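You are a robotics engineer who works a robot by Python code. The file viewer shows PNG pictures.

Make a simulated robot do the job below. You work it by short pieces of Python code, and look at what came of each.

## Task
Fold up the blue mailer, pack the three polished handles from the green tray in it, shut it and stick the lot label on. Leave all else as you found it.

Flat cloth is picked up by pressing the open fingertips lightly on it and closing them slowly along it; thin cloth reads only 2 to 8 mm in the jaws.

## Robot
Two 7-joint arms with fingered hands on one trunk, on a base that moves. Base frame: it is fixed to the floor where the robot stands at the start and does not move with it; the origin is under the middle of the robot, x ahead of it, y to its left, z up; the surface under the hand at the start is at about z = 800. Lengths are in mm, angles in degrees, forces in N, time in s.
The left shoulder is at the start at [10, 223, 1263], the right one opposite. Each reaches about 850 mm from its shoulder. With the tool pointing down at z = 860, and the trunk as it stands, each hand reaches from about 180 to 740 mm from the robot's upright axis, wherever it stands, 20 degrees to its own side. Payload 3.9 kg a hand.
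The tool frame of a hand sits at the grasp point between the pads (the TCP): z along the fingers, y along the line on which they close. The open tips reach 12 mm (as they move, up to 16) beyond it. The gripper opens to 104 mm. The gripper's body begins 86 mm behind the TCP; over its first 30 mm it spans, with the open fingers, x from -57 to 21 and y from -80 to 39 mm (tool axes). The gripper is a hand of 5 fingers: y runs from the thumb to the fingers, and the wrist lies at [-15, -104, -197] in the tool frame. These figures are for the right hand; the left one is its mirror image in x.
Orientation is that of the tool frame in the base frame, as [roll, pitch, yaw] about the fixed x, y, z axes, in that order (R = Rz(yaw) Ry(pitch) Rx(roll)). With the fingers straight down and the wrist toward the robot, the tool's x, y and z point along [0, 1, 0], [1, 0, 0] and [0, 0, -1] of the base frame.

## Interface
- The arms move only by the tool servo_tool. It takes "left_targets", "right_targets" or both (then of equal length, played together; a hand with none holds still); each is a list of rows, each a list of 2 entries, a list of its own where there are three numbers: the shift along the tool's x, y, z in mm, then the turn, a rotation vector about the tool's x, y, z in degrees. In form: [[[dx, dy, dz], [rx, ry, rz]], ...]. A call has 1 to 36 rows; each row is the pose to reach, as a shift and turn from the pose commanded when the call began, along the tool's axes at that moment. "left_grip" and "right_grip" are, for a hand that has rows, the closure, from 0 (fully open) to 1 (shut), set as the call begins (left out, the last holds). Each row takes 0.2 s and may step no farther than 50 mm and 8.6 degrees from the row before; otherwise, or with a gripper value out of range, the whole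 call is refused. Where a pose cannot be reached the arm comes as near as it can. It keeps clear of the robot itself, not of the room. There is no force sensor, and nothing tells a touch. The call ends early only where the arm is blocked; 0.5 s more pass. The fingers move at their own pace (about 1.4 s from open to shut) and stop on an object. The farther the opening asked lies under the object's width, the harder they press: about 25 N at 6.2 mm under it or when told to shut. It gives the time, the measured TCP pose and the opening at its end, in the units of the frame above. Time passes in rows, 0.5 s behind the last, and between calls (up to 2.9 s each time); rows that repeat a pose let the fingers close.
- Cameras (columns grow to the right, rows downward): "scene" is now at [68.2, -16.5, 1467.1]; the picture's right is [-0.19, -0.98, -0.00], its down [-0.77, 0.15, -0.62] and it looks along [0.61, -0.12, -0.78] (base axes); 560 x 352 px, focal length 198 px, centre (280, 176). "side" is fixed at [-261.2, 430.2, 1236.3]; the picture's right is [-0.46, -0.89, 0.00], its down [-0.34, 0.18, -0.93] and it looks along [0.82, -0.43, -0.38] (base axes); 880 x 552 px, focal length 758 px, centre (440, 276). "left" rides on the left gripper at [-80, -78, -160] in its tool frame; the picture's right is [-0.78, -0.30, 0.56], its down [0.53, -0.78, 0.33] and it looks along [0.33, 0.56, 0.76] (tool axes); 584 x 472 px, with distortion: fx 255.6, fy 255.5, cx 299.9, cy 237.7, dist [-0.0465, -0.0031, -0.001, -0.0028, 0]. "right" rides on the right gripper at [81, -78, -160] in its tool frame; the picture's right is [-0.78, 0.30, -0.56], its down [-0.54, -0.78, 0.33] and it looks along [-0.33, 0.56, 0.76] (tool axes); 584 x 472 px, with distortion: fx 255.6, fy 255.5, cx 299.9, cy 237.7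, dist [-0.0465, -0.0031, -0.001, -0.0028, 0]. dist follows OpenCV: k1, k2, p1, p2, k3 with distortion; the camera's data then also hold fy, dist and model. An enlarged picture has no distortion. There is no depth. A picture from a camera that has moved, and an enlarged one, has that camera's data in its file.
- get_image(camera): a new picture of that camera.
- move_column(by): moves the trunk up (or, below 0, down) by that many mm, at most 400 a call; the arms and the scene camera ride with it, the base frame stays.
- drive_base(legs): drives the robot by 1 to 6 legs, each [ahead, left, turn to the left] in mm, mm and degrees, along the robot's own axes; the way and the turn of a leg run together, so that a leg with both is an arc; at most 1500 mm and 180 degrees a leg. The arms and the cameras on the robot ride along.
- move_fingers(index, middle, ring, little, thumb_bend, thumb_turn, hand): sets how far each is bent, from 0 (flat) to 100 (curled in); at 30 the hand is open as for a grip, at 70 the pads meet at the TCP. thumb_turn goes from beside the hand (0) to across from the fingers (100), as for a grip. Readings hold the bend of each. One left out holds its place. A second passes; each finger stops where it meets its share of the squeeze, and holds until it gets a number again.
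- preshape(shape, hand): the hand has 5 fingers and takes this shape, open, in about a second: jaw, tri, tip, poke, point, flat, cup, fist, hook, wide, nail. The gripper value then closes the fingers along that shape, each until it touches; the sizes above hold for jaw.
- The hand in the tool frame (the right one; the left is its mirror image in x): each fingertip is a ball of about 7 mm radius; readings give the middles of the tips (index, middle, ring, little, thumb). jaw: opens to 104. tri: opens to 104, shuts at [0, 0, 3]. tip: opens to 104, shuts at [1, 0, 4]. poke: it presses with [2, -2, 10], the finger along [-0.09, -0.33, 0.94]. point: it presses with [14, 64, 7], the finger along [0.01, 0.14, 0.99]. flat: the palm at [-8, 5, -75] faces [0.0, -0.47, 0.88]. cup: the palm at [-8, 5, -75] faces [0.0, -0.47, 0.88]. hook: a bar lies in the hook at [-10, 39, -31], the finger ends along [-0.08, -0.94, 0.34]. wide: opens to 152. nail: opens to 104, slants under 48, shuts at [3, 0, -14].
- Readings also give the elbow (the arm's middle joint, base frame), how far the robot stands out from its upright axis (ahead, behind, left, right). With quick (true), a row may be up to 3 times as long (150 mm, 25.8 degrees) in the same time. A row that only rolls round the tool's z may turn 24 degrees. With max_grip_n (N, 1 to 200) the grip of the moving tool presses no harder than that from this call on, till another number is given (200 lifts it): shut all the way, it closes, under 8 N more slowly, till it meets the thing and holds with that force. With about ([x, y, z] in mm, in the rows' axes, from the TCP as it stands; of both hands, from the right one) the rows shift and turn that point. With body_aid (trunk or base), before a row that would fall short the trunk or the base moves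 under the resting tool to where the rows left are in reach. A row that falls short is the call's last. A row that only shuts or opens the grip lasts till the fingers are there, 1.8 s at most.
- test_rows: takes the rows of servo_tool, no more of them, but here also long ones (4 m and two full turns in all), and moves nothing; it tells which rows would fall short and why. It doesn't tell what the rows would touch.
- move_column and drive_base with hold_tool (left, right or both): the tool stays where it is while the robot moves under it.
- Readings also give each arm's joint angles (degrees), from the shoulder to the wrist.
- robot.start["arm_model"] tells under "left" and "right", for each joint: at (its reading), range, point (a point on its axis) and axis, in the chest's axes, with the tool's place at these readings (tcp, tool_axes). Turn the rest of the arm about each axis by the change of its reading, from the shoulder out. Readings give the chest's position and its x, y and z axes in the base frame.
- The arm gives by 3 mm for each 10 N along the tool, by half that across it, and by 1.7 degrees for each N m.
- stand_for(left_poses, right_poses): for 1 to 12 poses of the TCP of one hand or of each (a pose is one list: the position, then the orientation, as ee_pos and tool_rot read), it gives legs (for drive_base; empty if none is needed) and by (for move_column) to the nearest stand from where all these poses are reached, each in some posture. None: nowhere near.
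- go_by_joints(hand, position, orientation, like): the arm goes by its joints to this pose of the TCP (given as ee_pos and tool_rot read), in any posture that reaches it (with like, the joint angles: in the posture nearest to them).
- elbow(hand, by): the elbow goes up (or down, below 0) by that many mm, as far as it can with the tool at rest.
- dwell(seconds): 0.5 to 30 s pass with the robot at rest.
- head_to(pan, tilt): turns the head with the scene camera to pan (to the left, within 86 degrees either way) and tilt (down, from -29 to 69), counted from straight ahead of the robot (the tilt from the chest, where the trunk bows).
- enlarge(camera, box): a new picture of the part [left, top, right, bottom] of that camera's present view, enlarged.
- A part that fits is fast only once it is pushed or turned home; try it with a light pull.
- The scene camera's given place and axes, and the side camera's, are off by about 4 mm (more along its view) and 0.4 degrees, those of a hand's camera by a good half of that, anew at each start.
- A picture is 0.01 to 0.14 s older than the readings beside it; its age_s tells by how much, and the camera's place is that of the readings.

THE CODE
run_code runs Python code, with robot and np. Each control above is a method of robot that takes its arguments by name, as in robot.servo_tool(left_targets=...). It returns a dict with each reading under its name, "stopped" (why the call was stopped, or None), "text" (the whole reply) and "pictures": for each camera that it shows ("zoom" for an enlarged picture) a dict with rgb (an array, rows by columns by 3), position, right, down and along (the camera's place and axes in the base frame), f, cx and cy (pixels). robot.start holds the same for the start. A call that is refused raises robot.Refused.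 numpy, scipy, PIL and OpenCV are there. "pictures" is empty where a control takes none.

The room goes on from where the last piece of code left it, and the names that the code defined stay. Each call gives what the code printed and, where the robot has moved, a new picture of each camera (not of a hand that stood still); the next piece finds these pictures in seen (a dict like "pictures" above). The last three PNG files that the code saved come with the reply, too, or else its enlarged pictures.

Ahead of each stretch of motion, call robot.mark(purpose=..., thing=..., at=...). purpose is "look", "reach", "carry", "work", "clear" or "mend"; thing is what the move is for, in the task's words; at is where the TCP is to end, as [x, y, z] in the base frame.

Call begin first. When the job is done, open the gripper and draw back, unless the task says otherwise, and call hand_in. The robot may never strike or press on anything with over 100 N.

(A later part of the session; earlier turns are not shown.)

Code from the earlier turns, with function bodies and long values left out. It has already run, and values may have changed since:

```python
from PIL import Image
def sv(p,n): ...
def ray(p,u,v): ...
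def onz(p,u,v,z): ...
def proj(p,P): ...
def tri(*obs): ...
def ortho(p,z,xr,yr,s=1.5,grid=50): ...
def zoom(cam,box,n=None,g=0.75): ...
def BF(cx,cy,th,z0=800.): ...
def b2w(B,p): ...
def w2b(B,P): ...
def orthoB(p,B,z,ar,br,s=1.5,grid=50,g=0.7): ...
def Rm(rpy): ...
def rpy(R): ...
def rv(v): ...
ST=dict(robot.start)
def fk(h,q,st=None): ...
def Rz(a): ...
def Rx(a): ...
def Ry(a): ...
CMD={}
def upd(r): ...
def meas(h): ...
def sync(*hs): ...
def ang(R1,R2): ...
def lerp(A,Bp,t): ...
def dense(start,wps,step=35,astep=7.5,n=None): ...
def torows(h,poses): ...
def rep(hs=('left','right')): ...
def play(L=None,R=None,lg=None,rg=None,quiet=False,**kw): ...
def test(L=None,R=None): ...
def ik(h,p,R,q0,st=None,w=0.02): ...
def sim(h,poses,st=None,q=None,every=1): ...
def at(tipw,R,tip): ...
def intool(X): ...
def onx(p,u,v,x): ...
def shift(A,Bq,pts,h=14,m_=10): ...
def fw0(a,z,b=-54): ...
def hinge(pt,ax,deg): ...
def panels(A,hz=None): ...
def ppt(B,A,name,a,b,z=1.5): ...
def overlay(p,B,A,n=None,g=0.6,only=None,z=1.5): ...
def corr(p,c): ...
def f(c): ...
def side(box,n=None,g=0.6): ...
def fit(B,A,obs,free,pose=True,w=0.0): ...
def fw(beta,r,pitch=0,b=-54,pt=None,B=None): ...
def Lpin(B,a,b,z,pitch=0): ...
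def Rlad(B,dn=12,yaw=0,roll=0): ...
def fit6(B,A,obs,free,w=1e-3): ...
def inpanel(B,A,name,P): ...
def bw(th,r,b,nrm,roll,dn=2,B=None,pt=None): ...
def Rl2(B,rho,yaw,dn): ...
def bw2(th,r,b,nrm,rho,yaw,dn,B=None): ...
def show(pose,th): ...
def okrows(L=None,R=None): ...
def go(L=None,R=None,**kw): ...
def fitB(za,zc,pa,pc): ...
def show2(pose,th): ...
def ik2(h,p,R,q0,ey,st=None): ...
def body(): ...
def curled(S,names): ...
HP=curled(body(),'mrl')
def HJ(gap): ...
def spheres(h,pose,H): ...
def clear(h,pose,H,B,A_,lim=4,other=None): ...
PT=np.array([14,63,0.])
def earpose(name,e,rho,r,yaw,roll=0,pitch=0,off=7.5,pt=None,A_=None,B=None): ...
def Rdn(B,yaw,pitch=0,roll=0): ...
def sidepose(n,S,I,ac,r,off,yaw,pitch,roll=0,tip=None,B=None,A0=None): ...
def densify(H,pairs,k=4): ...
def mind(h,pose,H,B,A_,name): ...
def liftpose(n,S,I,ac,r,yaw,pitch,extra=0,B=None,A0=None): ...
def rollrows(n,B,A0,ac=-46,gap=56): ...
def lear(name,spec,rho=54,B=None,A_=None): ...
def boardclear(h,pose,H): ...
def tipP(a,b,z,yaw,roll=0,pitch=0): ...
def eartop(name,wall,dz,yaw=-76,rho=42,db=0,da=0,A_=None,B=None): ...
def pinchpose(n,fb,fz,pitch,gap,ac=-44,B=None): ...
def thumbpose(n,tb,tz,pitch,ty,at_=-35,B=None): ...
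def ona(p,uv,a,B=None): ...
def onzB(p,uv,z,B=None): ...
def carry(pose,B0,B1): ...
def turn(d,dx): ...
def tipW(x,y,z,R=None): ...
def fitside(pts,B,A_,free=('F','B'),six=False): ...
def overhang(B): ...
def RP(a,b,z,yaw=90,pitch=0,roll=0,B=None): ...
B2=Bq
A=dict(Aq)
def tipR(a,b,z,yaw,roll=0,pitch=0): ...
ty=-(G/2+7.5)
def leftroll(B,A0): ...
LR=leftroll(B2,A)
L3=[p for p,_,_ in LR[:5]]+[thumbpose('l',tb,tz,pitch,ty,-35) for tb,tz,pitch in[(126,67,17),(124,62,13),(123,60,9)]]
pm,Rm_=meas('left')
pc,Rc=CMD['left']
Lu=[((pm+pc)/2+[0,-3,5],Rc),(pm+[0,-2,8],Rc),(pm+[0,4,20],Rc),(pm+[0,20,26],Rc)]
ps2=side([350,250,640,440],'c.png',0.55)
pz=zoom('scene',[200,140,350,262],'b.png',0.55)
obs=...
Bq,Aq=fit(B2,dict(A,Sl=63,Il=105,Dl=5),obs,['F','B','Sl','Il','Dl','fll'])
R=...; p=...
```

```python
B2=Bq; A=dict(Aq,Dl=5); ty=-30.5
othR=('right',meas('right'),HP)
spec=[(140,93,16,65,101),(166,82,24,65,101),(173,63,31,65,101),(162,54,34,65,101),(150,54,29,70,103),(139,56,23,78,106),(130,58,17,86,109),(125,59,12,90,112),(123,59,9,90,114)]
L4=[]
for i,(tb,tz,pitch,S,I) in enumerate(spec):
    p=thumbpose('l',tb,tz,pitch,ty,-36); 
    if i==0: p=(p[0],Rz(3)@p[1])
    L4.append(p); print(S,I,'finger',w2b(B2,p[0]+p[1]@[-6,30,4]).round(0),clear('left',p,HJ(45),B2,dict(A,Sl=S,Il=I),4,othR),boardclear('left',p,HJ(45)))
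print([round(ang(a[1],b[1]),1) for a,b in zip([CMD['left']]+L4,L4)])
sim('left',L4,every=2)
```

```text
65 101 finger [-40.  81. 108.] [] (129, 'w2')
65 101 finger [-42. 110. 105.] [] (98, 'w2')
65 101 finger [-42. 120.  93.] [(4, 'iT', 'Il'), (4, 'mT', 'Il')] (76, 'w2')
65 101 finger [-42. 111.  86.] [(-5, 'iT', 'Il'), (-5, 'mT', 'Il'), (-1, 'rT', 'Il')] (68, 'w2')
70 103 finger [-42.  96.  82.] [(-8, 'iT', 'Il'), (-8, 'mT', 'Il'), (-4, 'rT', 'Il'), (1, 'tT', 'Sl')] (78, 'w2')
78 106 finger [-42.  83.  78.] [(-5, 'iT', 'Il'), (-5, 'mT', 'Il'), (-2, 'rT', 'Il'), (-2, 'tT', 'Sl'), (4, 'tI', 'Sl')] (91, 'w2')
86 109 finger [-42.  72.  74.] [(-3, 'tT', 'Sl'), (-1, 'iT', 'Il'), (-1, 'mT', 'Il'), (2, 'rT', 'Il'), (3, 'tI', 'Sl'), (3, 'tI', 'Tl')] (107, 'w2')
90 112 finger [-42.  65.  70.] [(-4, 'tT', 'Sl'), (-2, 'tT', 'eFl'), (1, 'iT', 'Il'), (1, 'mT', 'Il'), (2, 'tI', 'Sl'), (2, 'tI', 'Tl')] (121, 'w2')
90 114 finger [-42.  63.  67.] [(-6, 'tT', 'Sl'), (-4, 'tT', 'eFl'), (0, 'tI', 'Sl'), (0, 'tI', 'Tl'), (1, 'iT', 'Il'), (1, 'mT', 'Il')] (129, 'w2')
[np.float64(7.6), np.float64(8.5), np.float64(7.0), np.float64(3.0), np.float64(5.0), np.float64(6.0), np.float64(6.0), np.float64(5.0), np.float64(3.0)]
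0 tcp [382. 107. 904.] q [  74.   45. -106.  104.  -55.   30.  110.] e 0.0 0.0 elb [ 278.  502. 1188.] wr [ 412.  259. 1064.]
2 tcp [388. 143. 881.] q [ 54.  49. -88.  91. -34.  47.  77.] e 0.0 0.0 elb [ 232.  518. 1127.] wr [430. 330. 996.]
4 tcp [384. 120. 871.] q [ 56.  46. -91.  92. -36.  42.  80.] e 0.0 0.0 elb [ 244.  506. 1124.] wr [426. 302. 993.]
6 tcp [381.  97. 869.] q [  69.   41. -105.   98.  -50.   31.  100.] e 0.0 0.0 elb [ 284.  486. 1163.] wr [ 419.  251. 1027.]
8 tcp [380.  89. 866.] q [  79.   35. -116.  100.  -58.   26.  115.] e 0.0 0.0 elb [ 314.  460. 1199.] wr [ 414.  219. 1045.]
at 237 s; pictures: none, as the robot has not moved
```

```python
spec=[(140,93,16,65,101),(166,82,24,65,101),(174,64,31,65,101),(163,56,37,65,101),(150,56,34,70,103),(139,57,28,78,106),(130,58,21,86,109),(125,59,14,90,112),(123,59,9,90,114)]
L4=[]
for i,(tb,tz,pitch,S,I) in enumerate(spec):
    p=thumbpose('l',tb,tz,pitch,ty,-36); 
    if i==0: p=(p[0],Rz(3)@p[1])
    L4.append(p); print(S,I,'finger',w2b(B2,p[0]+p[1]@[-6,30,4]).round(0),clear('left',p,HJ(45),B2,dict(A,Sl=S,Il=I),1,othR))
robot.mark(purpose='work',thing='left side wall of the blue mailer',at=L4[-1][0].tolist())
r=go(L=L4); rep(['right'])
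p,R=meas('left'); print([w2b(B2,p+R@t).round(1).tolist() for t in ST['left_fingertips']])
pl=zoom('left',[300,215,390,295],'a.png',0.42)
ps2=side([370,270,560,430],'c.png',0.5); overlay(ps2,B2,dict(A,Sl=90,Il=114),'c.png',only=['base','F'])
```

```text
65 101 finger [-40.  81. 108.] []
65 101 finger [-42. 110. 105.] []
65 101 finger [-42. 121.  94.] []
65 101 finger [-42. 114.  91.] [(0, 'iT', 'Il'), (0, 'mT', 'Il')]
70 103 finger [-42.  99.  88.] [(-1, 'iT', 'Il'), (-1, 'mT', 'Il'), (1, 'tT', 'Sl')]
78 106 finger [-42.  85.  84.] [(-2, 'tT', 'Sl'), (0, 'iT', 'Il'), (0, 'mT', 'Il')]
86 109 finger [-42.  73.  78.] [(-3, 'tT', 'Sl')]
90 112 finger [-42.  66.  72.] [(-4, 'tT', 'Sl'), (-2, 'tT', 'eFl')]
90 114 finger [-42.  63.  67.] [(-6, 'tT', 'Sl'), (-4, 'tT', 'eFl'), (0, 'tI', 'Sl'), (0, 'tI', 'Tl'), (1, 'iT', 'Il'), (1, 'mT', 'Il')]
left pos [382.2  88.2 866.3] rpy [171.   -0.4  -8.3] err [ 2.4 -0.6  0.3] aerr 0.4 gap 46.9 
   q [77.9, 36.1, -114.8, 100.8, -60.5, 26.1, 116.3] elbow [312.2, 460.6, 1192.1] 
   bend [52.0, 52.0, 53.0, 53.0, 51.0, 100.0] tips [[-6.0, 28.3, 4.4], [11.0, 29.5, 3.8], [26.7, 30.1, 0.3], [43.3, 31.9, -11.5], [-0.4, -33.7, 2.3]]
right pos [386.2 -86.7 815.7] rpy [-1.732e+02 -1.000e-01  1.577e+02] err [ 1.5 -0.4  5.9] aerr 1.2 gap 95.9 
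   q [6.1, 22.7, -18.6, 108.3, 44.7, -82.9, -41.6] elbow [95.2, -285.5, 959.7] 
   bend [30.0, 100.0, 100.0, 100.0, 99.0, 87.0] tips [[14.7, 61.8, 0.5], [-10.0, -6.6, -57.8], [-24.8, -10.5, -62.3], [-37.1, -10.5, -67.5], [17.6, 30.6, -26.3]]
[[-39.5, 64.4, 66.3], [-22.5, 63.3, 67.2], [-6.9, 63.3, 70.9], [9.6, 63.4, 83.0], [-33.9, 125.9, 58.8]]
at 240 s; pictures: scene, left, side, a.png, c.png
```

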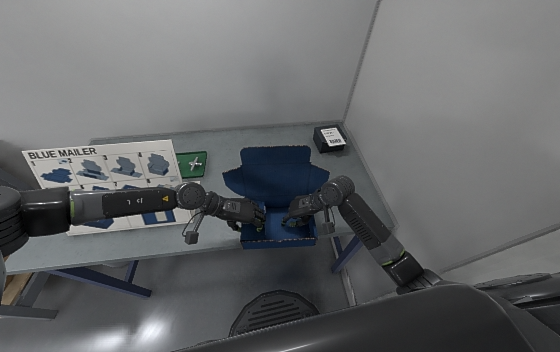

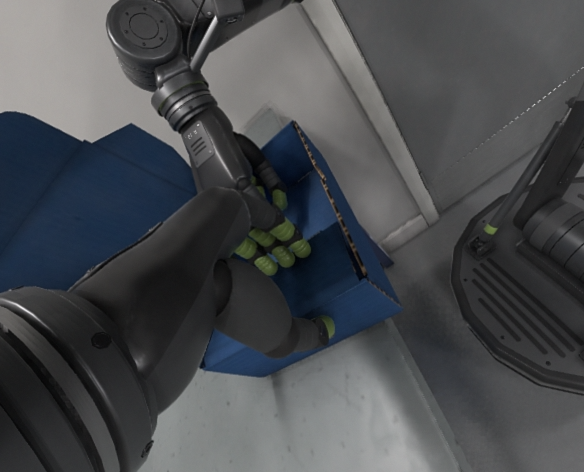

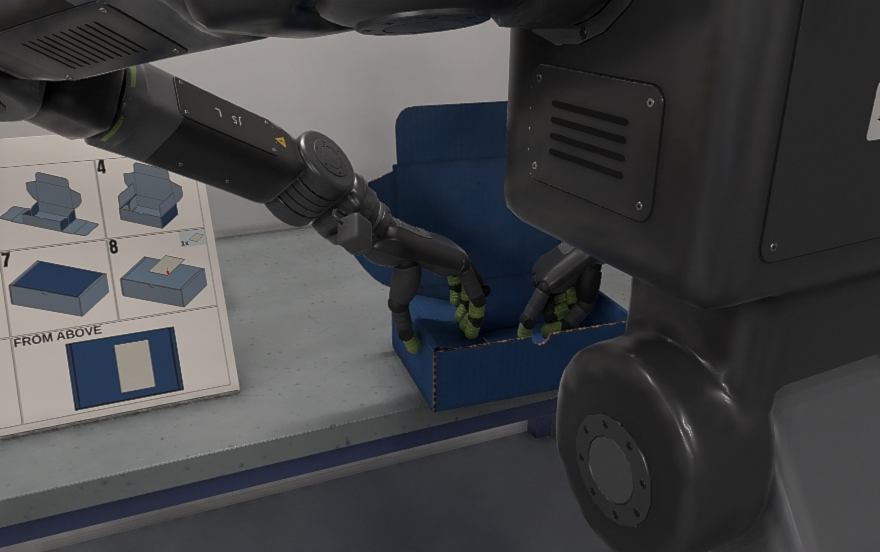

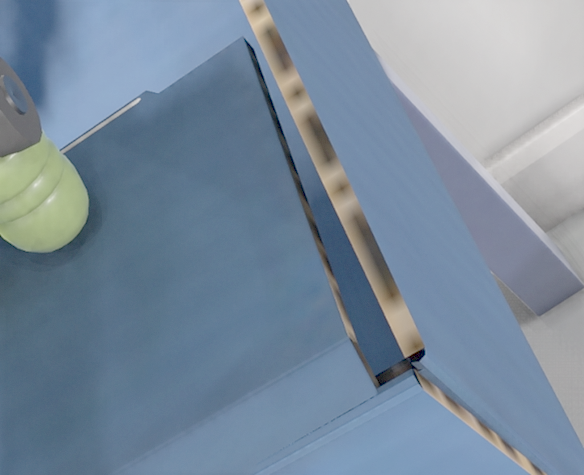

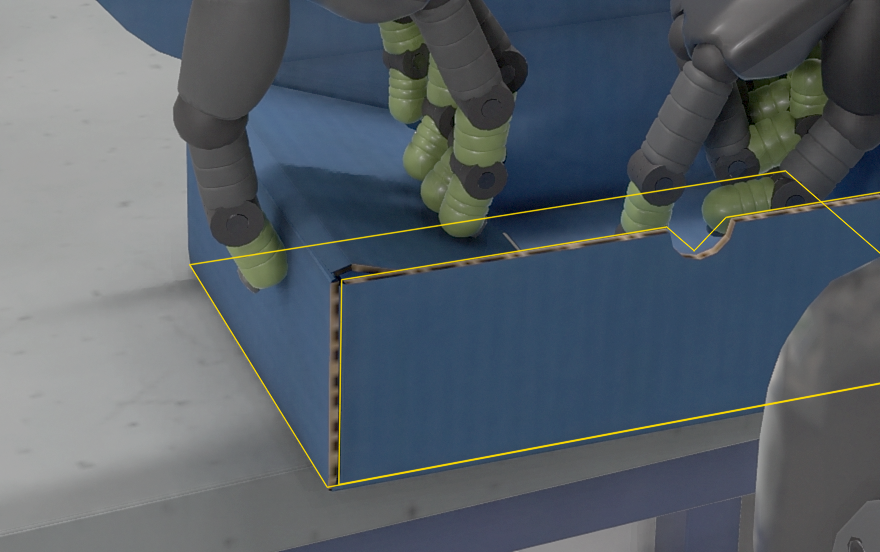

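```python
L5=[thumbpose('l',tb,tz,pitch,ty,-36) for tb,tz,pitch in[(123,56,4),(123,53,0),(123.3,49,-3),(123.6,46,-5)]]
robot.mark(purpose='work',thing='left inner wall of the blue mailer, tabs into slots',at=b2w(B2,[-36,113.5,27]).tolist())
r=go(L=L5,quiet=True); rep(['left'])
def LP(a,b,z,yaw=-90,pitch=0,roll=0,B=None): return (b2w(B or B2,[a,b,z]),Rdn(B or B2,yaw,pitch,roll))
print(w2b(B2,L5[-1][0]))
err=meas('left')[0]-CMD['left'][0]
assert err[2]<5, 'resists'
L6=[LP(-36,97,40,-90,-4),LP(-36,101,35,-90,-3),LP(-36,105,31,-90,-2),LP(-36,109,28,-90,-1),LP(-36,112,26.5),LP(-36,113.5,26)]+[LP(-36,113.5,26)]*4
r=go(L=L6,lg=1.0,max_grip_n=10); rep(['right'])
p,R=meas('left'); print([w2b(B2,p+R@t).round(1).tolist() for t in ST['left_fingertips']])
pr=zoom('right',[240,20,460,190],'a.png',0.42)
ps2=side([370,270,560,430],'c.png',0.5)
```

```text
left pos [381.8  89.5 847.1] rpy [-1.748e+02 -1.000e-01 -8.400e+00] err [2.  0.9 1.5] aerr 0.2 gap 45.4 
   q [90.7, 22.3, -131.5, 100.5, -72.5, 20.8, 140.7] elbow [352.8, 392.6, 1253.9] 
   bend [52.0, 53.0, 53.0, 53.0, 52.0, 100.0] tips [[-6.0, 28.3, 4.4], [10.9, 29.4, 4.0], [26.7, 30.1, 0.3], [43.3, 31.9, -11.5], [0.0, -31.8, 2.9]]
[-36.          93.0156035   45.63299765]
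left pos [384.5 104.5 829.1] rpy [-1.798e+02 -1.000e-01 -8.500e+00] err [ 1.7 -4.3  3.1] aerr 0.3 gap 23.4 
   q [81.9, 30.0, -124.4, 97.7, -67.1, 23.2, 125.3] elbow [330.8, 431.9, 1210.6] 
   bend [62.0, 61.0, 62.0, 65.0, 61.0, 100.0] tips [[-4.7, 17.6, 4.4], [10.7, 18.4, 4.3], [26.7, 19.3, 0.7], [42.9, 15.7, -11.8], [-0.6, -16.9, 1.7]]
right pos [384.9 -88.8 814.7] rpy [-173.2    0.   157.7] err [ 0.2 -2.5  4.9] aerr 1.2 gap 0.3 
   q [6.1, 22.8, -18.6, 108.3, 44.8, -82.9, -41.6] elbow [97.9, -285.5, 962.5] 
   bend [28.0, 100.0, 100.0, 100.0, 99.0, 87.0] tips [[13.5, 63.3, -0.5], [-10.0, -6.6, -57.8], [-24.8, -10.5, -62.3], [-37.1, -10.5, -67.5], [17.6, 30.6, -26.3]]
[[-38.4, 91.9, 24.6], [-23.0, 91.1, 24.8], [-7.0, 90.1, 28.4], [9.2, 93.6, 40.9], [-34.2, 126.4, 27.5]]
at 243 s; pictures: scene, right, left, side, a.png, c.png
```

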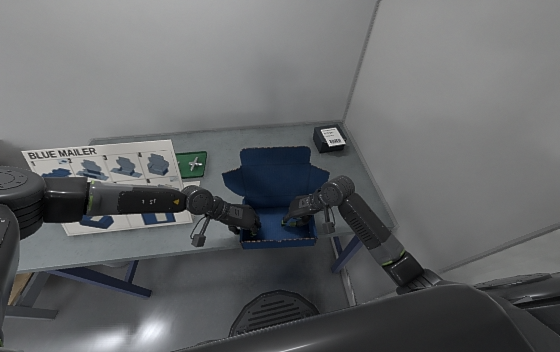

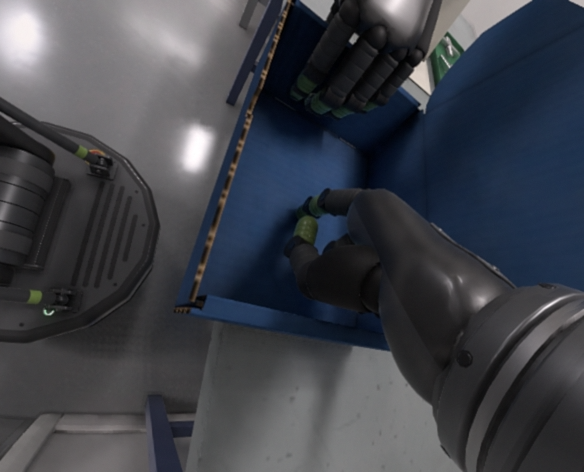

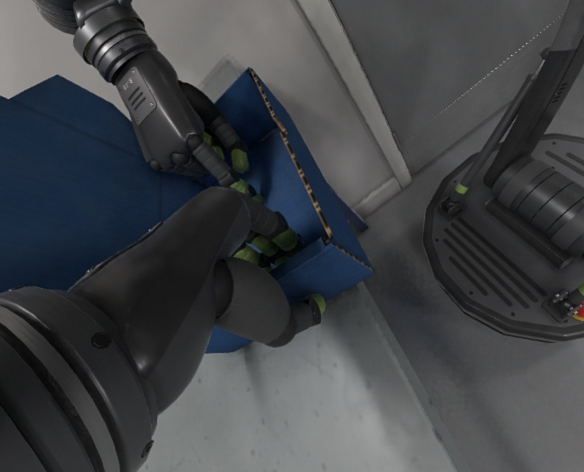

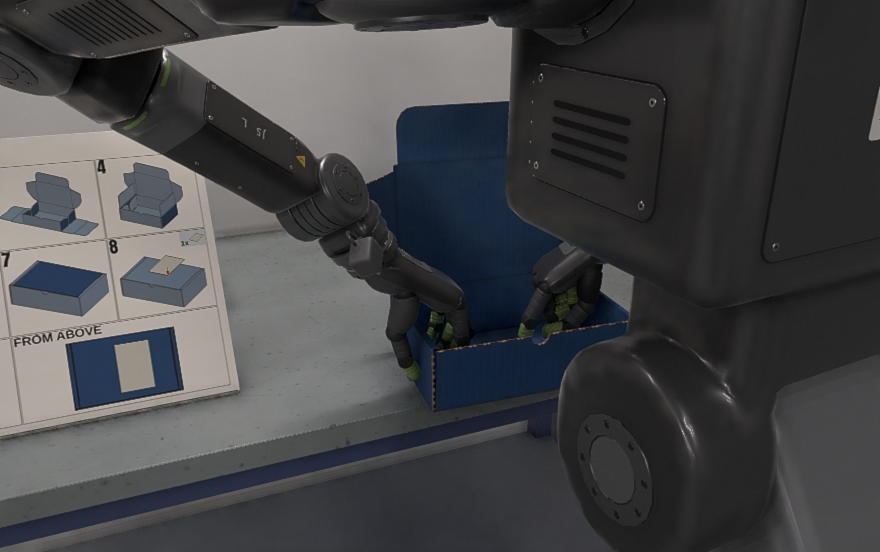

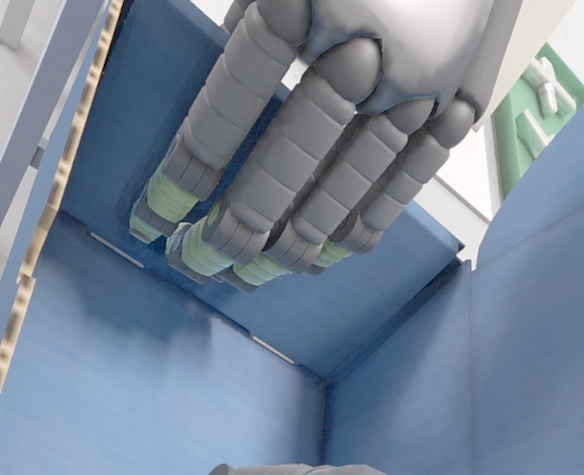

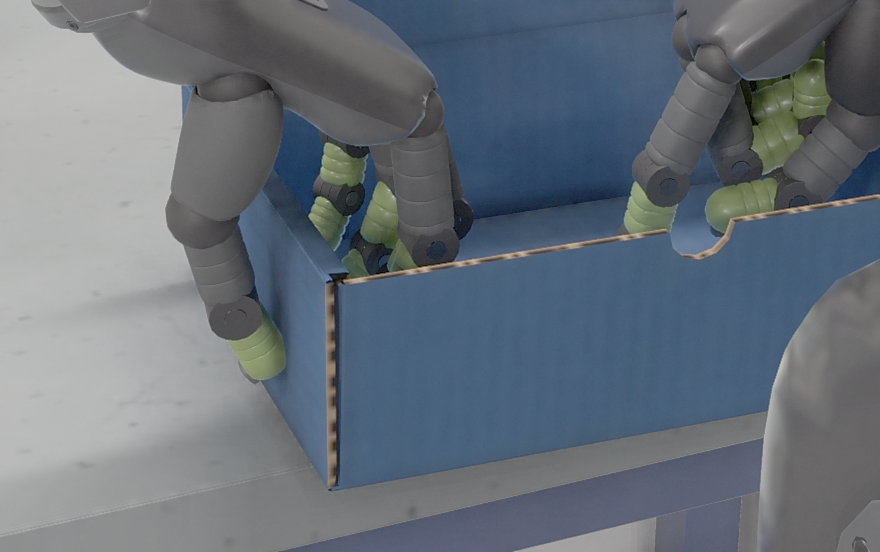

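```python
L7=[LP(-36,113.5,27.5)]+[LP(-36,113.5,28.5)]*7
r=go(L=L7,lg=1.0,max_grip_n=200); rep(['right'])
p,R=meas('left'); print([w2b(B2,p+R@t).round(1).tolist() for t in ST['left_fingertips']])
pr=zoom('right',[260,70,380,170],'a.png',0.42)
ps2=side([400,310,480,380],'c.png',0.5)
```

```text
left pos [383.9 109.5 826.3] rpy [-179.6    0.    -8.5] err [ 1.1  0.7 -2.2] aerr 0.4 gap 11.2 
   q [82.1, 30.3, -124.7, 97.9, -67.3, 23.4, 125.4] elbow [332.1, 436.4, 1209.4] 
   bend [70.0, 69.0, 69.0, 70.0, 65.0, 100.0] tips [[-4.5, 8.9, 3.2], [11.2, 9.8, 1.3], [28.1, 10.2, -1.0], [43.1, 9.6, -11.8], [0.2, -9.0, 0.8]]
right pos [386.  -87.7 815.6] rpy [-173.2    0.   157.7] err [ 1.3 -1.4  5.8] aerr 1.2 gap 95.9 
   q [6.1, 22.8, -18.5, 108.3, 44.8, -82.9, -41.6] elbow [97.9, -285.5, 962.5] 
   bend [29.0, 100.0, 100.0, 100.0, 99.0, 87.0] tips [[12.8, 61.9, 0.8], [-10.0, -6.6, -57.8], [-24.8, -10.5, -62.3], [-37.1, -10.5, -67.5], [17.6, 30.6, -26.3]]
[[-39.5, 105.5, 23.0], [-23.8, 104.5, 24.9], [-6.9, 104.1, 27.2], [8.1, 104.5, 38.0], [-34.8, 123.3, 25.6]]
at 245 s; pictures: scene, right, left, side, a.png, c.png
```

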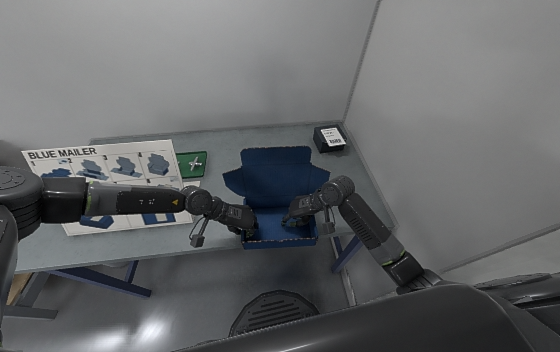

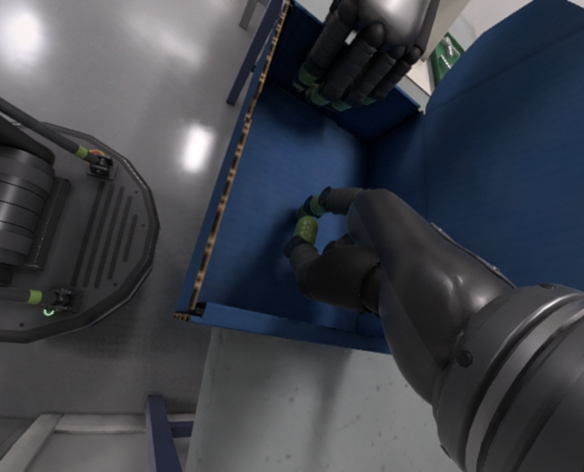

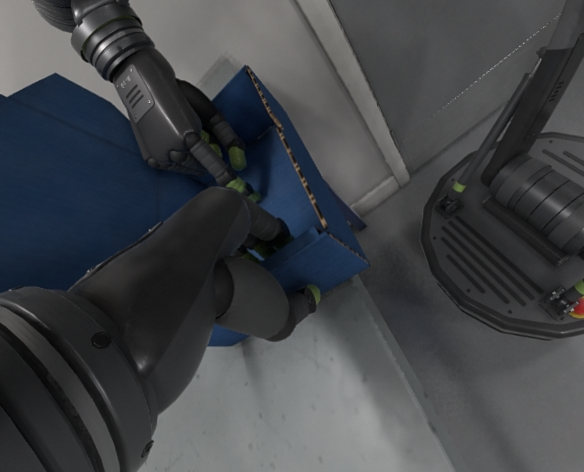

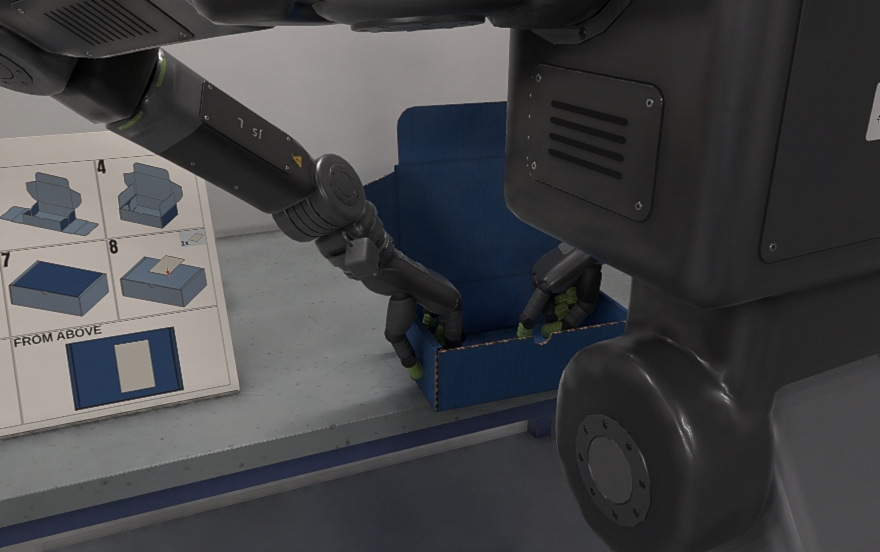

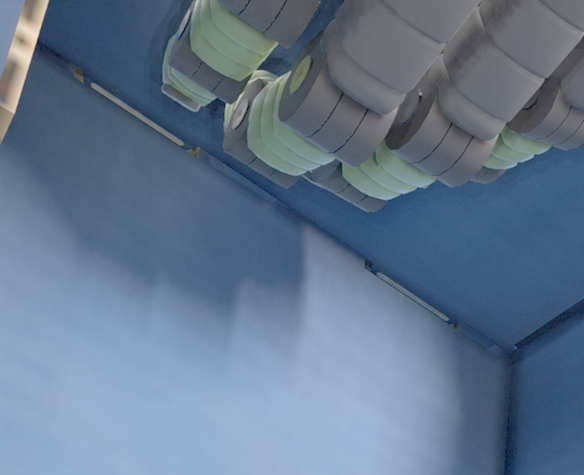

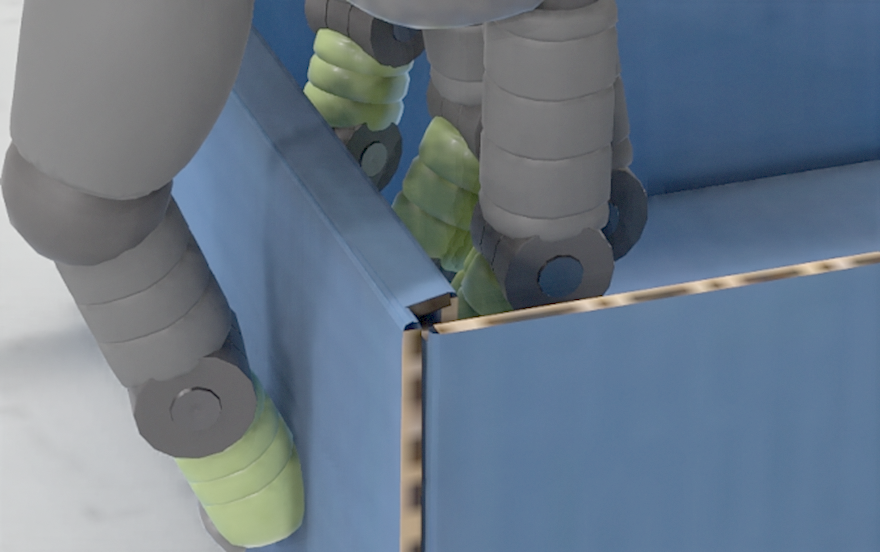

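```python
pt=zoom('scene',[150,135,230,195],'a.png',0.7)
pd=zoom('scene',[300,112,360,162],'b.png',0.7)
pb=side([0,100,250,440],'c.png',0.7)
print(pt['position'])
```

```text
[ 101.1   45.3 1466.6]
at 245 s; pictures: a.png, b.png, c.png
```

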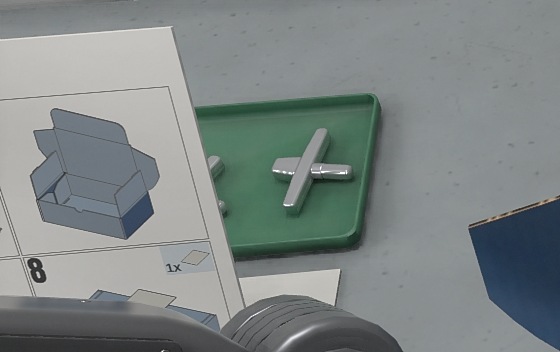

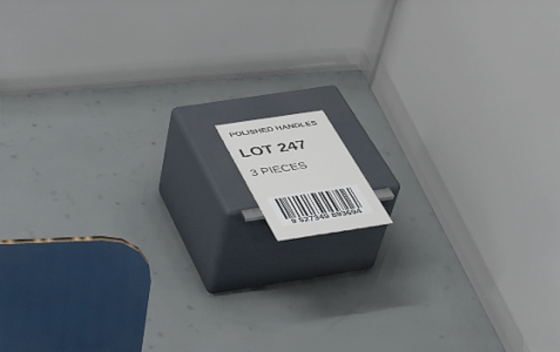

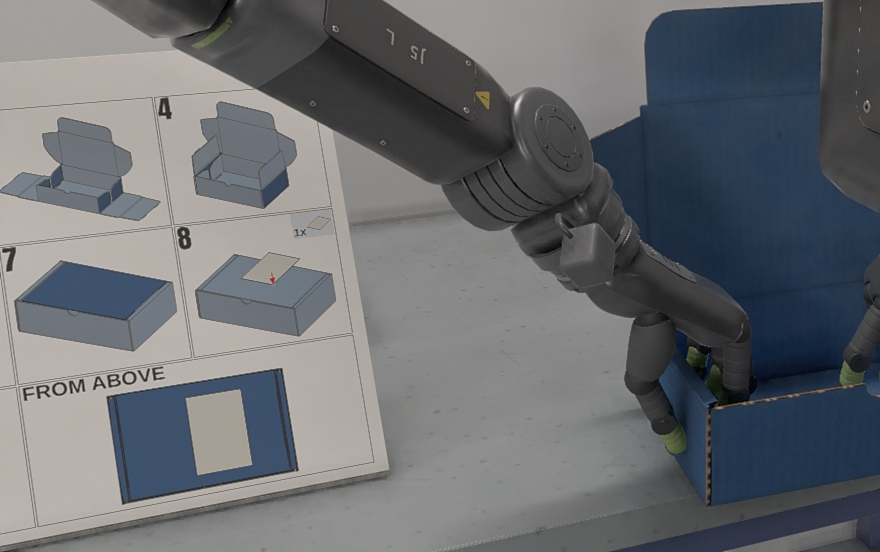

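```python
import inspect
A.update(Sl=90,Il=180,Dl=0)
print(robot.get_image(camera='scene')['text'][:3000])
ps=zoom('scene',[0,0,560,352],'s1.png',0.7)
pq=side([0,0,880,552],'s2.png',0.7)
pl=robot.get_image(camera='left')['pictures']['left']
Image.fromarray(np.asarray(pl['rgb']).astype(np.uint8)).resize((1168,944)).save('s3.png')
print(ps['rgb'].shape,pq['rgb'].shape)
```

```text
taken
(352, 560, 3) (552, 880, 3)
at 245 s; pictures: s1.png, s2.png, s3.png
```

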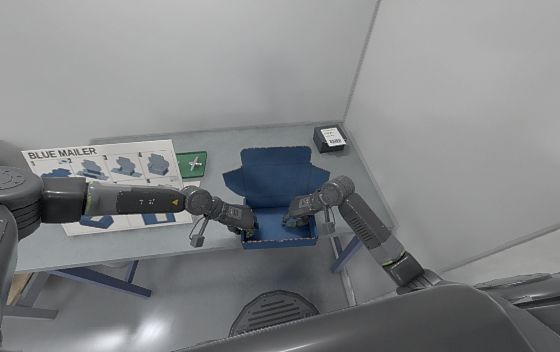

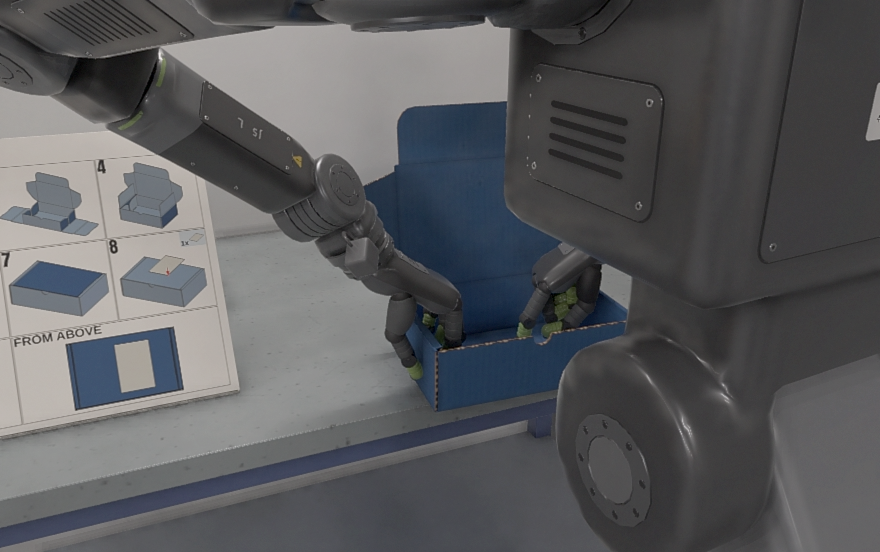

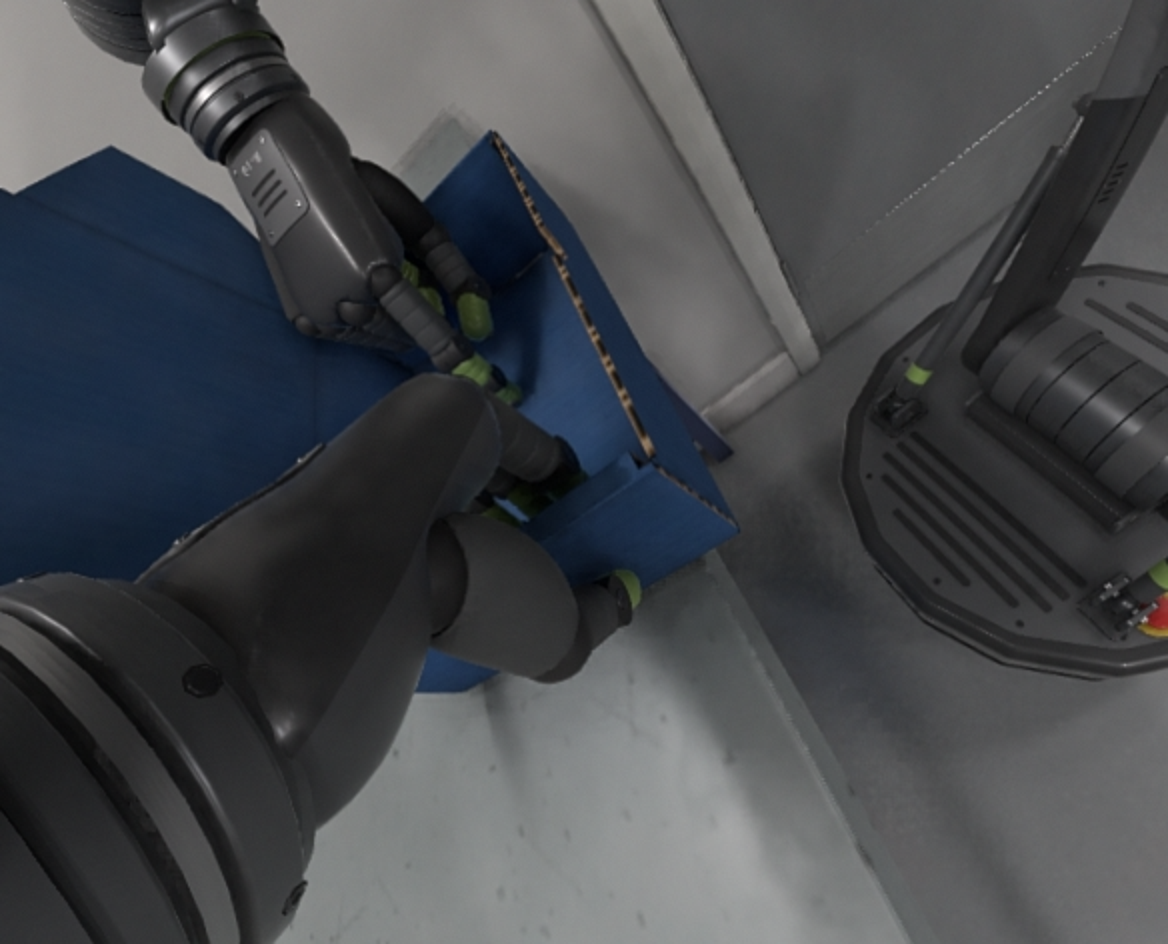

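```python
for k,(T,poly) in panels({k:0 for k in A}).items(): print(k,poly)
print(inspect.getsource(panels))
pt2=zoom('scene',[155,140,219,188],'s1.png',0.7); print(pt2['rgb'].shape)
for uv in [(321,132),(291,210),(273,168),(352,173),(215,160),(215,208)]:
    print(uv,onz(pt,*uv,815).round(0))
print(ST.keys())
```

```text
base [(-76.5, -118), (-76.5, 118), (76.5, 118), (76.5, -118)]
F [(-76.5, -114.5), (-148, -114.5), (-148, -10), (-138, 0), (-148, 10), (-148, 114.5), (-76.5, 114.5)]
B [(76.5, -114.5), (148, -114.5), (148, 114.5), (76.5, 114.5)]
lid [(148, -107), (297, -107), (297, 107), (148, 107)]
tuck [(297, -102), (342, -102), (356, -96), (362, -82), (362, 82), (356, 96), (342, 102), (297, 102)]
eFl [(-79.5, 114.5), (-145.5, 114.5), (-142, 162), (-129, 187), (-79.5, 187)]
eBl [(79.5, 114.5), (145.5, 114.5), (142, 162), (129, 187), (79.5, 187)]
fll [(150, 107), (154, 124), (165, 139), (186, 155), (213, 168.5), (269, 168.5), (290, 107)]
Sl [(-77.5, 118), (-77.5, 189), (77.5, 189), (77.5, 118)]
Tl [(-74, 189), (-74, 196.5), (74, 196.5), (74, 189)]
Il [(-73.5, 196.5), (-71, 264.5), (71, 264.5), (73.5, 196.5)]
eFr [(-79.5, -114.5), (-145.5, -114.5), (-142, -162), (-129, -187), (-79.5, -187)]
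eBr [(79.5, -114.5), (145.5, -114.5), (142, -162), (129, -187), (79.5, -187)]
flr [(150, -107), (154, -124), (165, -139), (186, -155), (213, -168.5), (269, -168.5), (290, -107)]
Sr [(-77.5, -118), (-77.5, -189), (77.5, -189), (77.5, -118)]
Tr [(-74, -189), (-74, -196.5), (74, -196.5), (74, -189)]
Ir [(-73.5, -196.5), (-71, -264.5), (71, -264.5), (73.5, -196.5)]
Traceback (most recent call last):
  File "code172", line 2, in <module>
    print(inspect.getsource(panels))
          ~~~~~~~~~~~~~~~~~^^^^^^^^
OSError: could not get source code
at 245 s; pictures: none, as the robot has not moved
```

```python
pt2=zoom('scene',[155,140,219,188],'s1.png',0.7); print(pt2['rgb'].shape)
for uv in [(321,132),(291,210),(273,168),(352,173),(215,160),(215,208)]:
    print(uv,onz(pt,*uv,815).round(0))
print(ST.keys())
pb=zoom('scene',[20,135,210,245],'s2.png',0.8)
pb2=side([0,150,240,440],'s3.png',0.8)
print(ppt(B2,A,'lid',297,0,0),ppt(B2,A,'lid',148,0,0))
```

```text
(352, 560, 3)
(321, 132) [793. 293. 815.]
(291, 210) [716. 310. 815.]
(273, 168) [761. 327. 815.]
(352, 173) [745. 268. 815.]
(215, 160) [778. 371. 815.]
(215, 208) [729. 365. 815.]
dict_keys(['stopped', 'text', 'clock', 'left_ee_pos', 'left_tool_rot', 'left_finger_gap', 'left_shape', 'left_bend', 'left_fingertips', 'left_joint angles', 'left_elbow', 'right_ee_pos', 'right_tool_rot', 'right_finger_gap', 'right_shape', 'right_bend', 'right_fingertips', 'right_joint angles', 'right_elbow', 'trunk travel left (down, up)', 'robot x, y, heading', 'stands out', 'chest position', 'chest axes', 'head pan, tilt', 'pictures', 'arm_model', "left joints allow a turn about the tool's z of", "right joints allow a turn about the tool's z of", 'right hand out of reach, approached as far as the arm can', 'stopped in row 7 (right hand)'])
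[ 502.61620793  -23.50146602 1021.24621546] [486.73556472 -21.16904681 873.11328532]
at 245 s; pictures: s1.png, s2.png, s3.png
```

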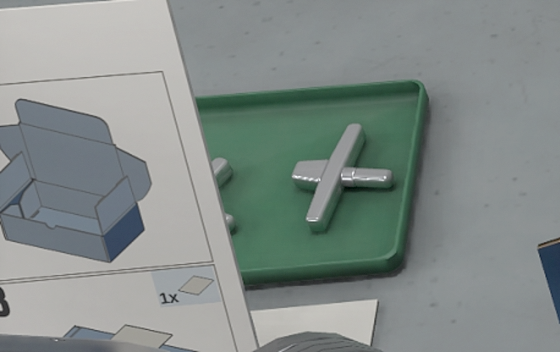

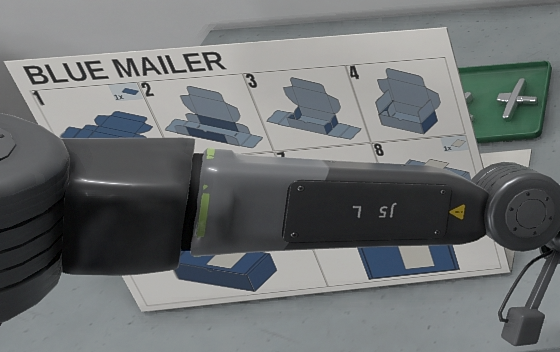

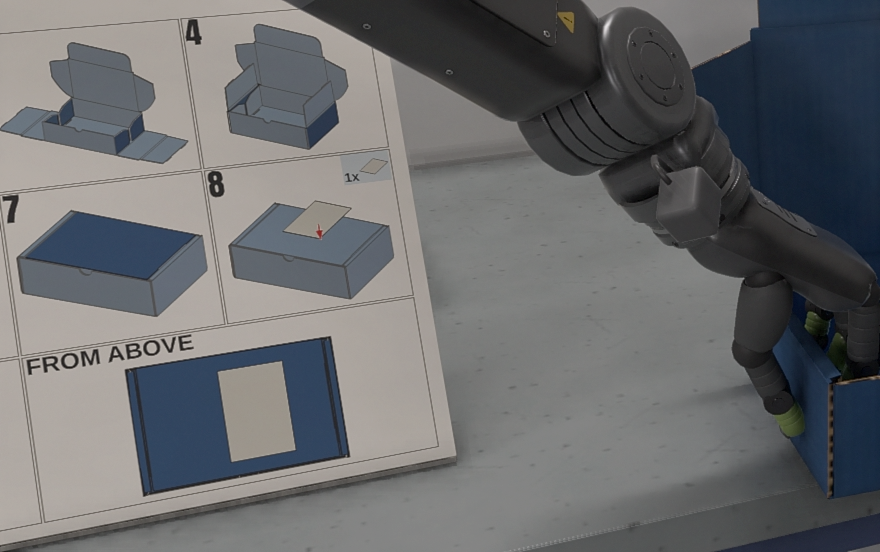

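```python
print(robot.start['arm_model']['left']); 
print(ST['chest position'],ST['chest axes'],ST['stands out'],ST['trunk travel left (down, up)'],ST['robot x, y, heading'])
pu=zoom('scene',[0,220,400,352],'s1.png',0.6)
pu2=side([0,330,640,552],'s2.png',0.45)
pt3=zoom('scene',[184,152,204,172],'s3.png',0.8)
print(HJ(20)); print(HP)
```

```text
{'at': [61.79, 14.23, -59.6, 101.22, 28.82, -100.93, 62.14], 'range': [[-66.0, 170.0], [-23.0, 147.0], [-147.0, 147.0], [2.0, 144.0], [-164.0, 164.0], [-115.0, 115.0], [-172.0, 172.0]], 'point': [[38.0, 154.9, 0.5], [38.0, 224.4, 0.4], [122.0, 248.6, -44.5], [326.6, 288.1, -142.4], [369.3, 205.7, -108.5], [420.9, 27.3, -20.1], [454.2, 27.3, -64.0]], 'axis': [[0.0, -1.0, 0.0011], [0.4713, 0.001, 0.882], [-0.8549, -0.2453, 0.4571], [-0.2968, -0.4914, -0.8188], [-0.251, 0.8675, -0.4295], [-0.7042, -0.4681, -0.5339], [-0.6045, 0.0009, 0.7966]], 'slides': [False, False, False, False, False, False, False], 'tcp': [526.0, 12.1, -217.0], 'tool_axes': [[-0.0002, 1.0, -0.0012], [1.0, 0.0002, 0.0034], [0.0034, -0.0012, -1.0]]}
[6.2, 61.1, 1261.2] [[1.0, 0.0004, -0.0013], [-0.0004, 1.0, -0.0003], [0.0013, 0.0003, 1.0]] [434.0, 314.0, 453.0, 415.0] [-378.0, 13.0] [38.6, 61.5, 0.4]
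{'pa0': (-44, 12, -92, 14), 'pb0': (-44, -12, -108, 15), 'pc0': (-38.2, -36, -126, 19), 'pa1': (-17, 12, -92, 14), 'pb1': (-17, -12, -108, 15), 'pc1': (-16.6, -36, -126, 19), 'pa2': (9, 12, -92, 14), 'pb2': (9, -12, -108, 15), 'pc2': (4.2, -36, -126, 19), 'w1': (-15, -65, -150, 38), 'w2': (-15, -104, -197, 55), 'cam': (84, -84, -170, 26), 'brk': (50, -95, -185, 12), 'iM': (11, 30, -88, 11), 'mM': (-9, 30, -88, 11), 'rM': (-27, 28, -88, 11), 'lM': (-44, 22, -88, 11), 'iT': (6, 17.5, 4, 7.5), 'iD': (6, 24.28846153846154, -15, 8.5), 'iP': (6, 31.05769230769231, -38.40384615384615, 9.5), 'ip': (6, 30.528846153846153, -65, 9.5), 'mT': (-11, 17.5, 4, 7.5), 'mD': (-11, 24.28846153846154, -15, 8.5), 'mP': (-11, 31.05769230769231, -38.40384615384615, 9.5), 'mp': (-11, 30.528846153846153, -65, 9.5), 'rT': (-28, 17.5, 0, 7.5), 'rD': (-28, 24.28846153846154, -19, 8.5), 'rP': (-28, 31.05769230769231, -42.40384615384615, 9.5), 'rp': (-28, 29.528846153846153, -65, 9.5), 'lT': (-43, 17.5, -15, 7.5), 'lD': (-43, 24.28846153846154, -34, 8.5), 'lP': (-43, 31.05769230769231, -57.40384615384615, 9.5), 'lp': (-43, 26.528846153846153, -65, 9.5), 'tT': (0, -17.5, 2.5, 8.3), 'tI': (0, -20.884615384615387, -19, 10), 'tM': (0, -28.25, -52, 12), 't1': (0, -31.634615384615383, -78, 17), 't2': (0, -39.21153846153846, -102, 18)}
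{'pa0': (-44, 12, -92, 14), 'pb0': (-44, -12, -108, 15), 'pc0': (-38.2, -36, -126, 19), 'pa1': (-17, 12, -92, 14), 'pb1': (-17, -12, -108, 15), 'pc1': (-16.6, -36, -126, 19), 'pa2': (9, 12, -92, 14), 'pb2': (9, -12, -108, 15), 'pc2': (4.2, -36, -126, 19), 'w1': (-15, -65, -150, 38), 'w2': (-15, -104, -197, 55), 'cam': (84, -84, -170, 26), 'brk': (50, -95, -185, 12), 'iM': (11, 30, -88, 11), 'mM': (-9, 30, -88, 11), 'rM': (-27, 28, -88, 11), 'lM': (-44, 22, -88, 11), 'mP': (-9, 26, -41, 9.5), 'mD': (-9, 2, -38, 8.5), 'mT': (-9, -9, -54, 7.5), 'mp': (-9, 28, -65, 9.5), 'rP': (-26, 26, -41, 9.5), 'rD': (-26, 2, -38, 8.5), 'rT': (-26, -9, -54, 7.5), 'rp': (-26, 28, -65, 9.5), 'lP': (-41, 26, -41, 9.5), 'lD': (-41, 2, -38, 8.5), 'lT': (-41, -9, -54, 7.5), 'lp': (-41, 28, -65, 9.5), 'iT': (14, 63, 0, 7.5), 'iD': (13, 60, -19, 8.5), 'iP': (12, 54, -43, 9.5), 'ip': (11, 43, -65, 9.5), 'tT': (17.5, 31, -27, 8.5), 'tI': (20, 9, -27, 10), 'tM': (18, -20, -48, 12), 't1': (10, -32, -75, 17), 't2': (3, -42, -100, 18)}
at 245 s; pictures: s1.png, s2.png, s3.png
```

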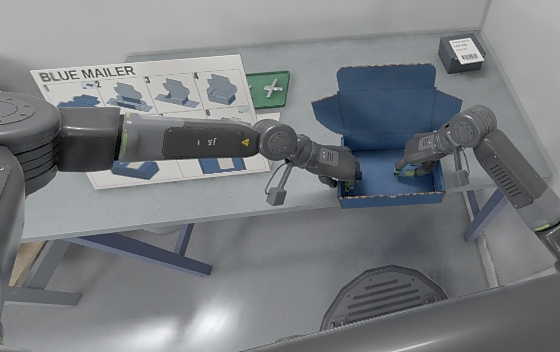

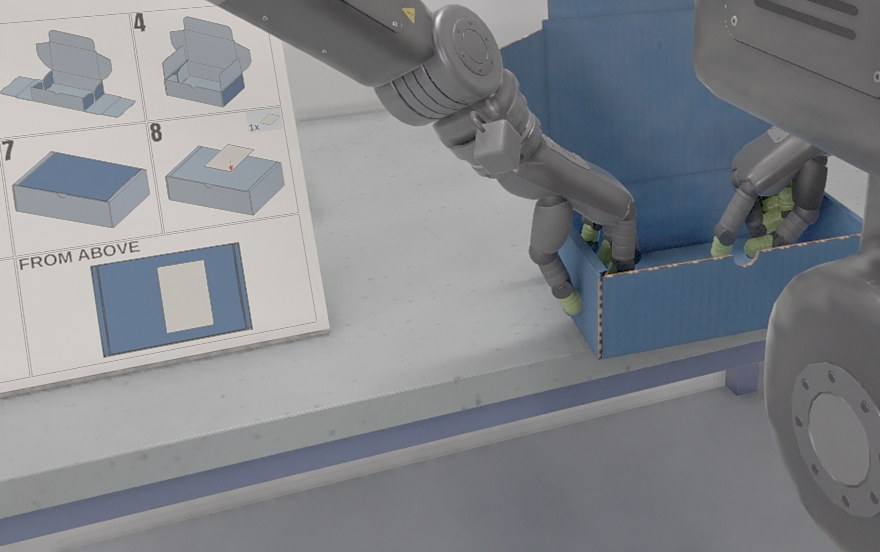

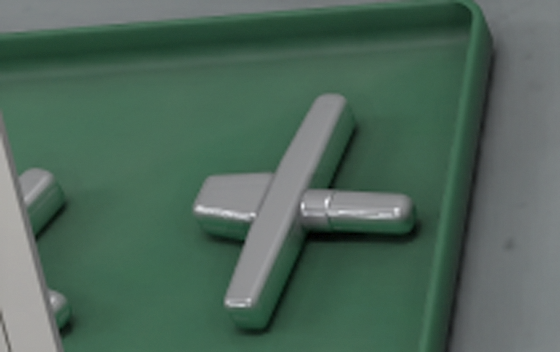

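```python
B3=BF(402,-11,-8.4)
print(CMD['right'][0],meas('right')[0], w2b(B3,meas('right')[0]+meas('right')[1]@PT))
print(clear('right',meas('right'),HP,B3,A,lim=25))
for a in(0,10,20):
  for yaw in (76,60,45):
    P=at(b2w(B3,[a,-25,22]),Rdn(B3,yaw,0,-7),PT)
    print(a,yaw,clear('right',P,HP,B3,A,lim=10))
print(rpy(Rdn(B3,76,0,-7)),rpy(Rdn(B3,76,-7,0)),rpy(Rdn(B3,76,7,0)),rpy(CMD['right'][1]))
for uv,z in[((212,268),30),((185,248),30),((80,298),30),((470,238),30)]: print(onz(pu,*uv,z).round())
```

```text
[384.69740372 -86.29639355 809.76790536] [386.  -87.7 815.6] [ -3.18591568 -14.12638079   8.14055   ]
[(-2, 'iT', 'base'), (1, 'iT', 'table'), (5, 't1', 'Tr'), (6, 't1', 'Ir'), (9, 'tM', 'Ir'), (10, 'lT', 'Ir')]
0 76 [(-7, 'tM', 'Ir'), (-4, 'tM', 'Tr'), (-1, 'tM', 'eFr'), (0, 'lT', 'Tr'), (2, 'lT', 'Ir'), (2, 'rT', 'Ir')]
0 60 [(-3, 'lD', 'Ir'), (-1, 'lT', 'Tr'), (1, 'lD', 'Tr'), (1, 'rT', 'Ir'), (1, 'rT', 'Tr'), (2, 'lT', 'Ir')]
0 45 [(-4, 'lD', 'Ir'), (-1, 'lT', 'Tr'), (1, 'lD', 'Tr'), (1, 'tM', 'F'), (2, 'lT', 'Ir'), (4, 'lD', 'eFr')]
10 76 [(-7, 'tM', 'Ir'), (-4, 'tM', 'Tr'), (0, 'lT', 'Tr'), (0, 'tM', 'eFr'), (2, 'lT', 'Ir'), (2, 'rT', 'Ir')]
10 60 [(-3, 'lD', 'Ir'), (-1, 'lT', 'Tr'), (1, 'lD', 'Tr'), (1, 'rT', 'Ir'), (1, 'rT', 'Tr'), (2, 'lD', 'eBr')]
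10 45 [(-4, 'lD', 'Ir'), (-1, 'lT', 'Tr'), (1, 'lD', 'Tr'), (2, 'lT', 'Ir'), (4, 'lT', 'Sr'), (4, 'rT', 'Ir')]
20 76 [(-7, 'tM', 'Ir'), (-4, 'tM', 'Tr'), (0, 'lT', 'Tr'), (2, 'lT', 'Ir'), (2, 'rT', 'Ir'), (2, 'rT', 'Tr')]
20 60 [(-3, 'lD', 'Ir'), (-1, 'lT', 'Tr'), (1, 'lD', 'Tr'), (1, 'rT', 'Ir'), (1, 'rT', 'Tr'), (2, 'lD', 'eBr')]
20 45 [(-4, 'lD', 'Ir'), (-1, 'lT', 'Tr'), (1, 'lD', 'Tr'), (2, 'lD', 'eBr'), (2, 'lT', 'Ir'), (4, 'lT', 'Sr')]
[180.    7.  157.6] [-1.73000000e+02 -1.27222187e-14  1.57600000e+02] [1.73000000e+02 1.27222187e-14 1.57600000e+02] [-172.            0.          157.72580927]
[468. 800.  30.]
[579. 941.  30.]
[ 458. 1329.   30.]
[ 361. -388.   30.]
at 245 s; pictures: none, as the robot has not moved
```

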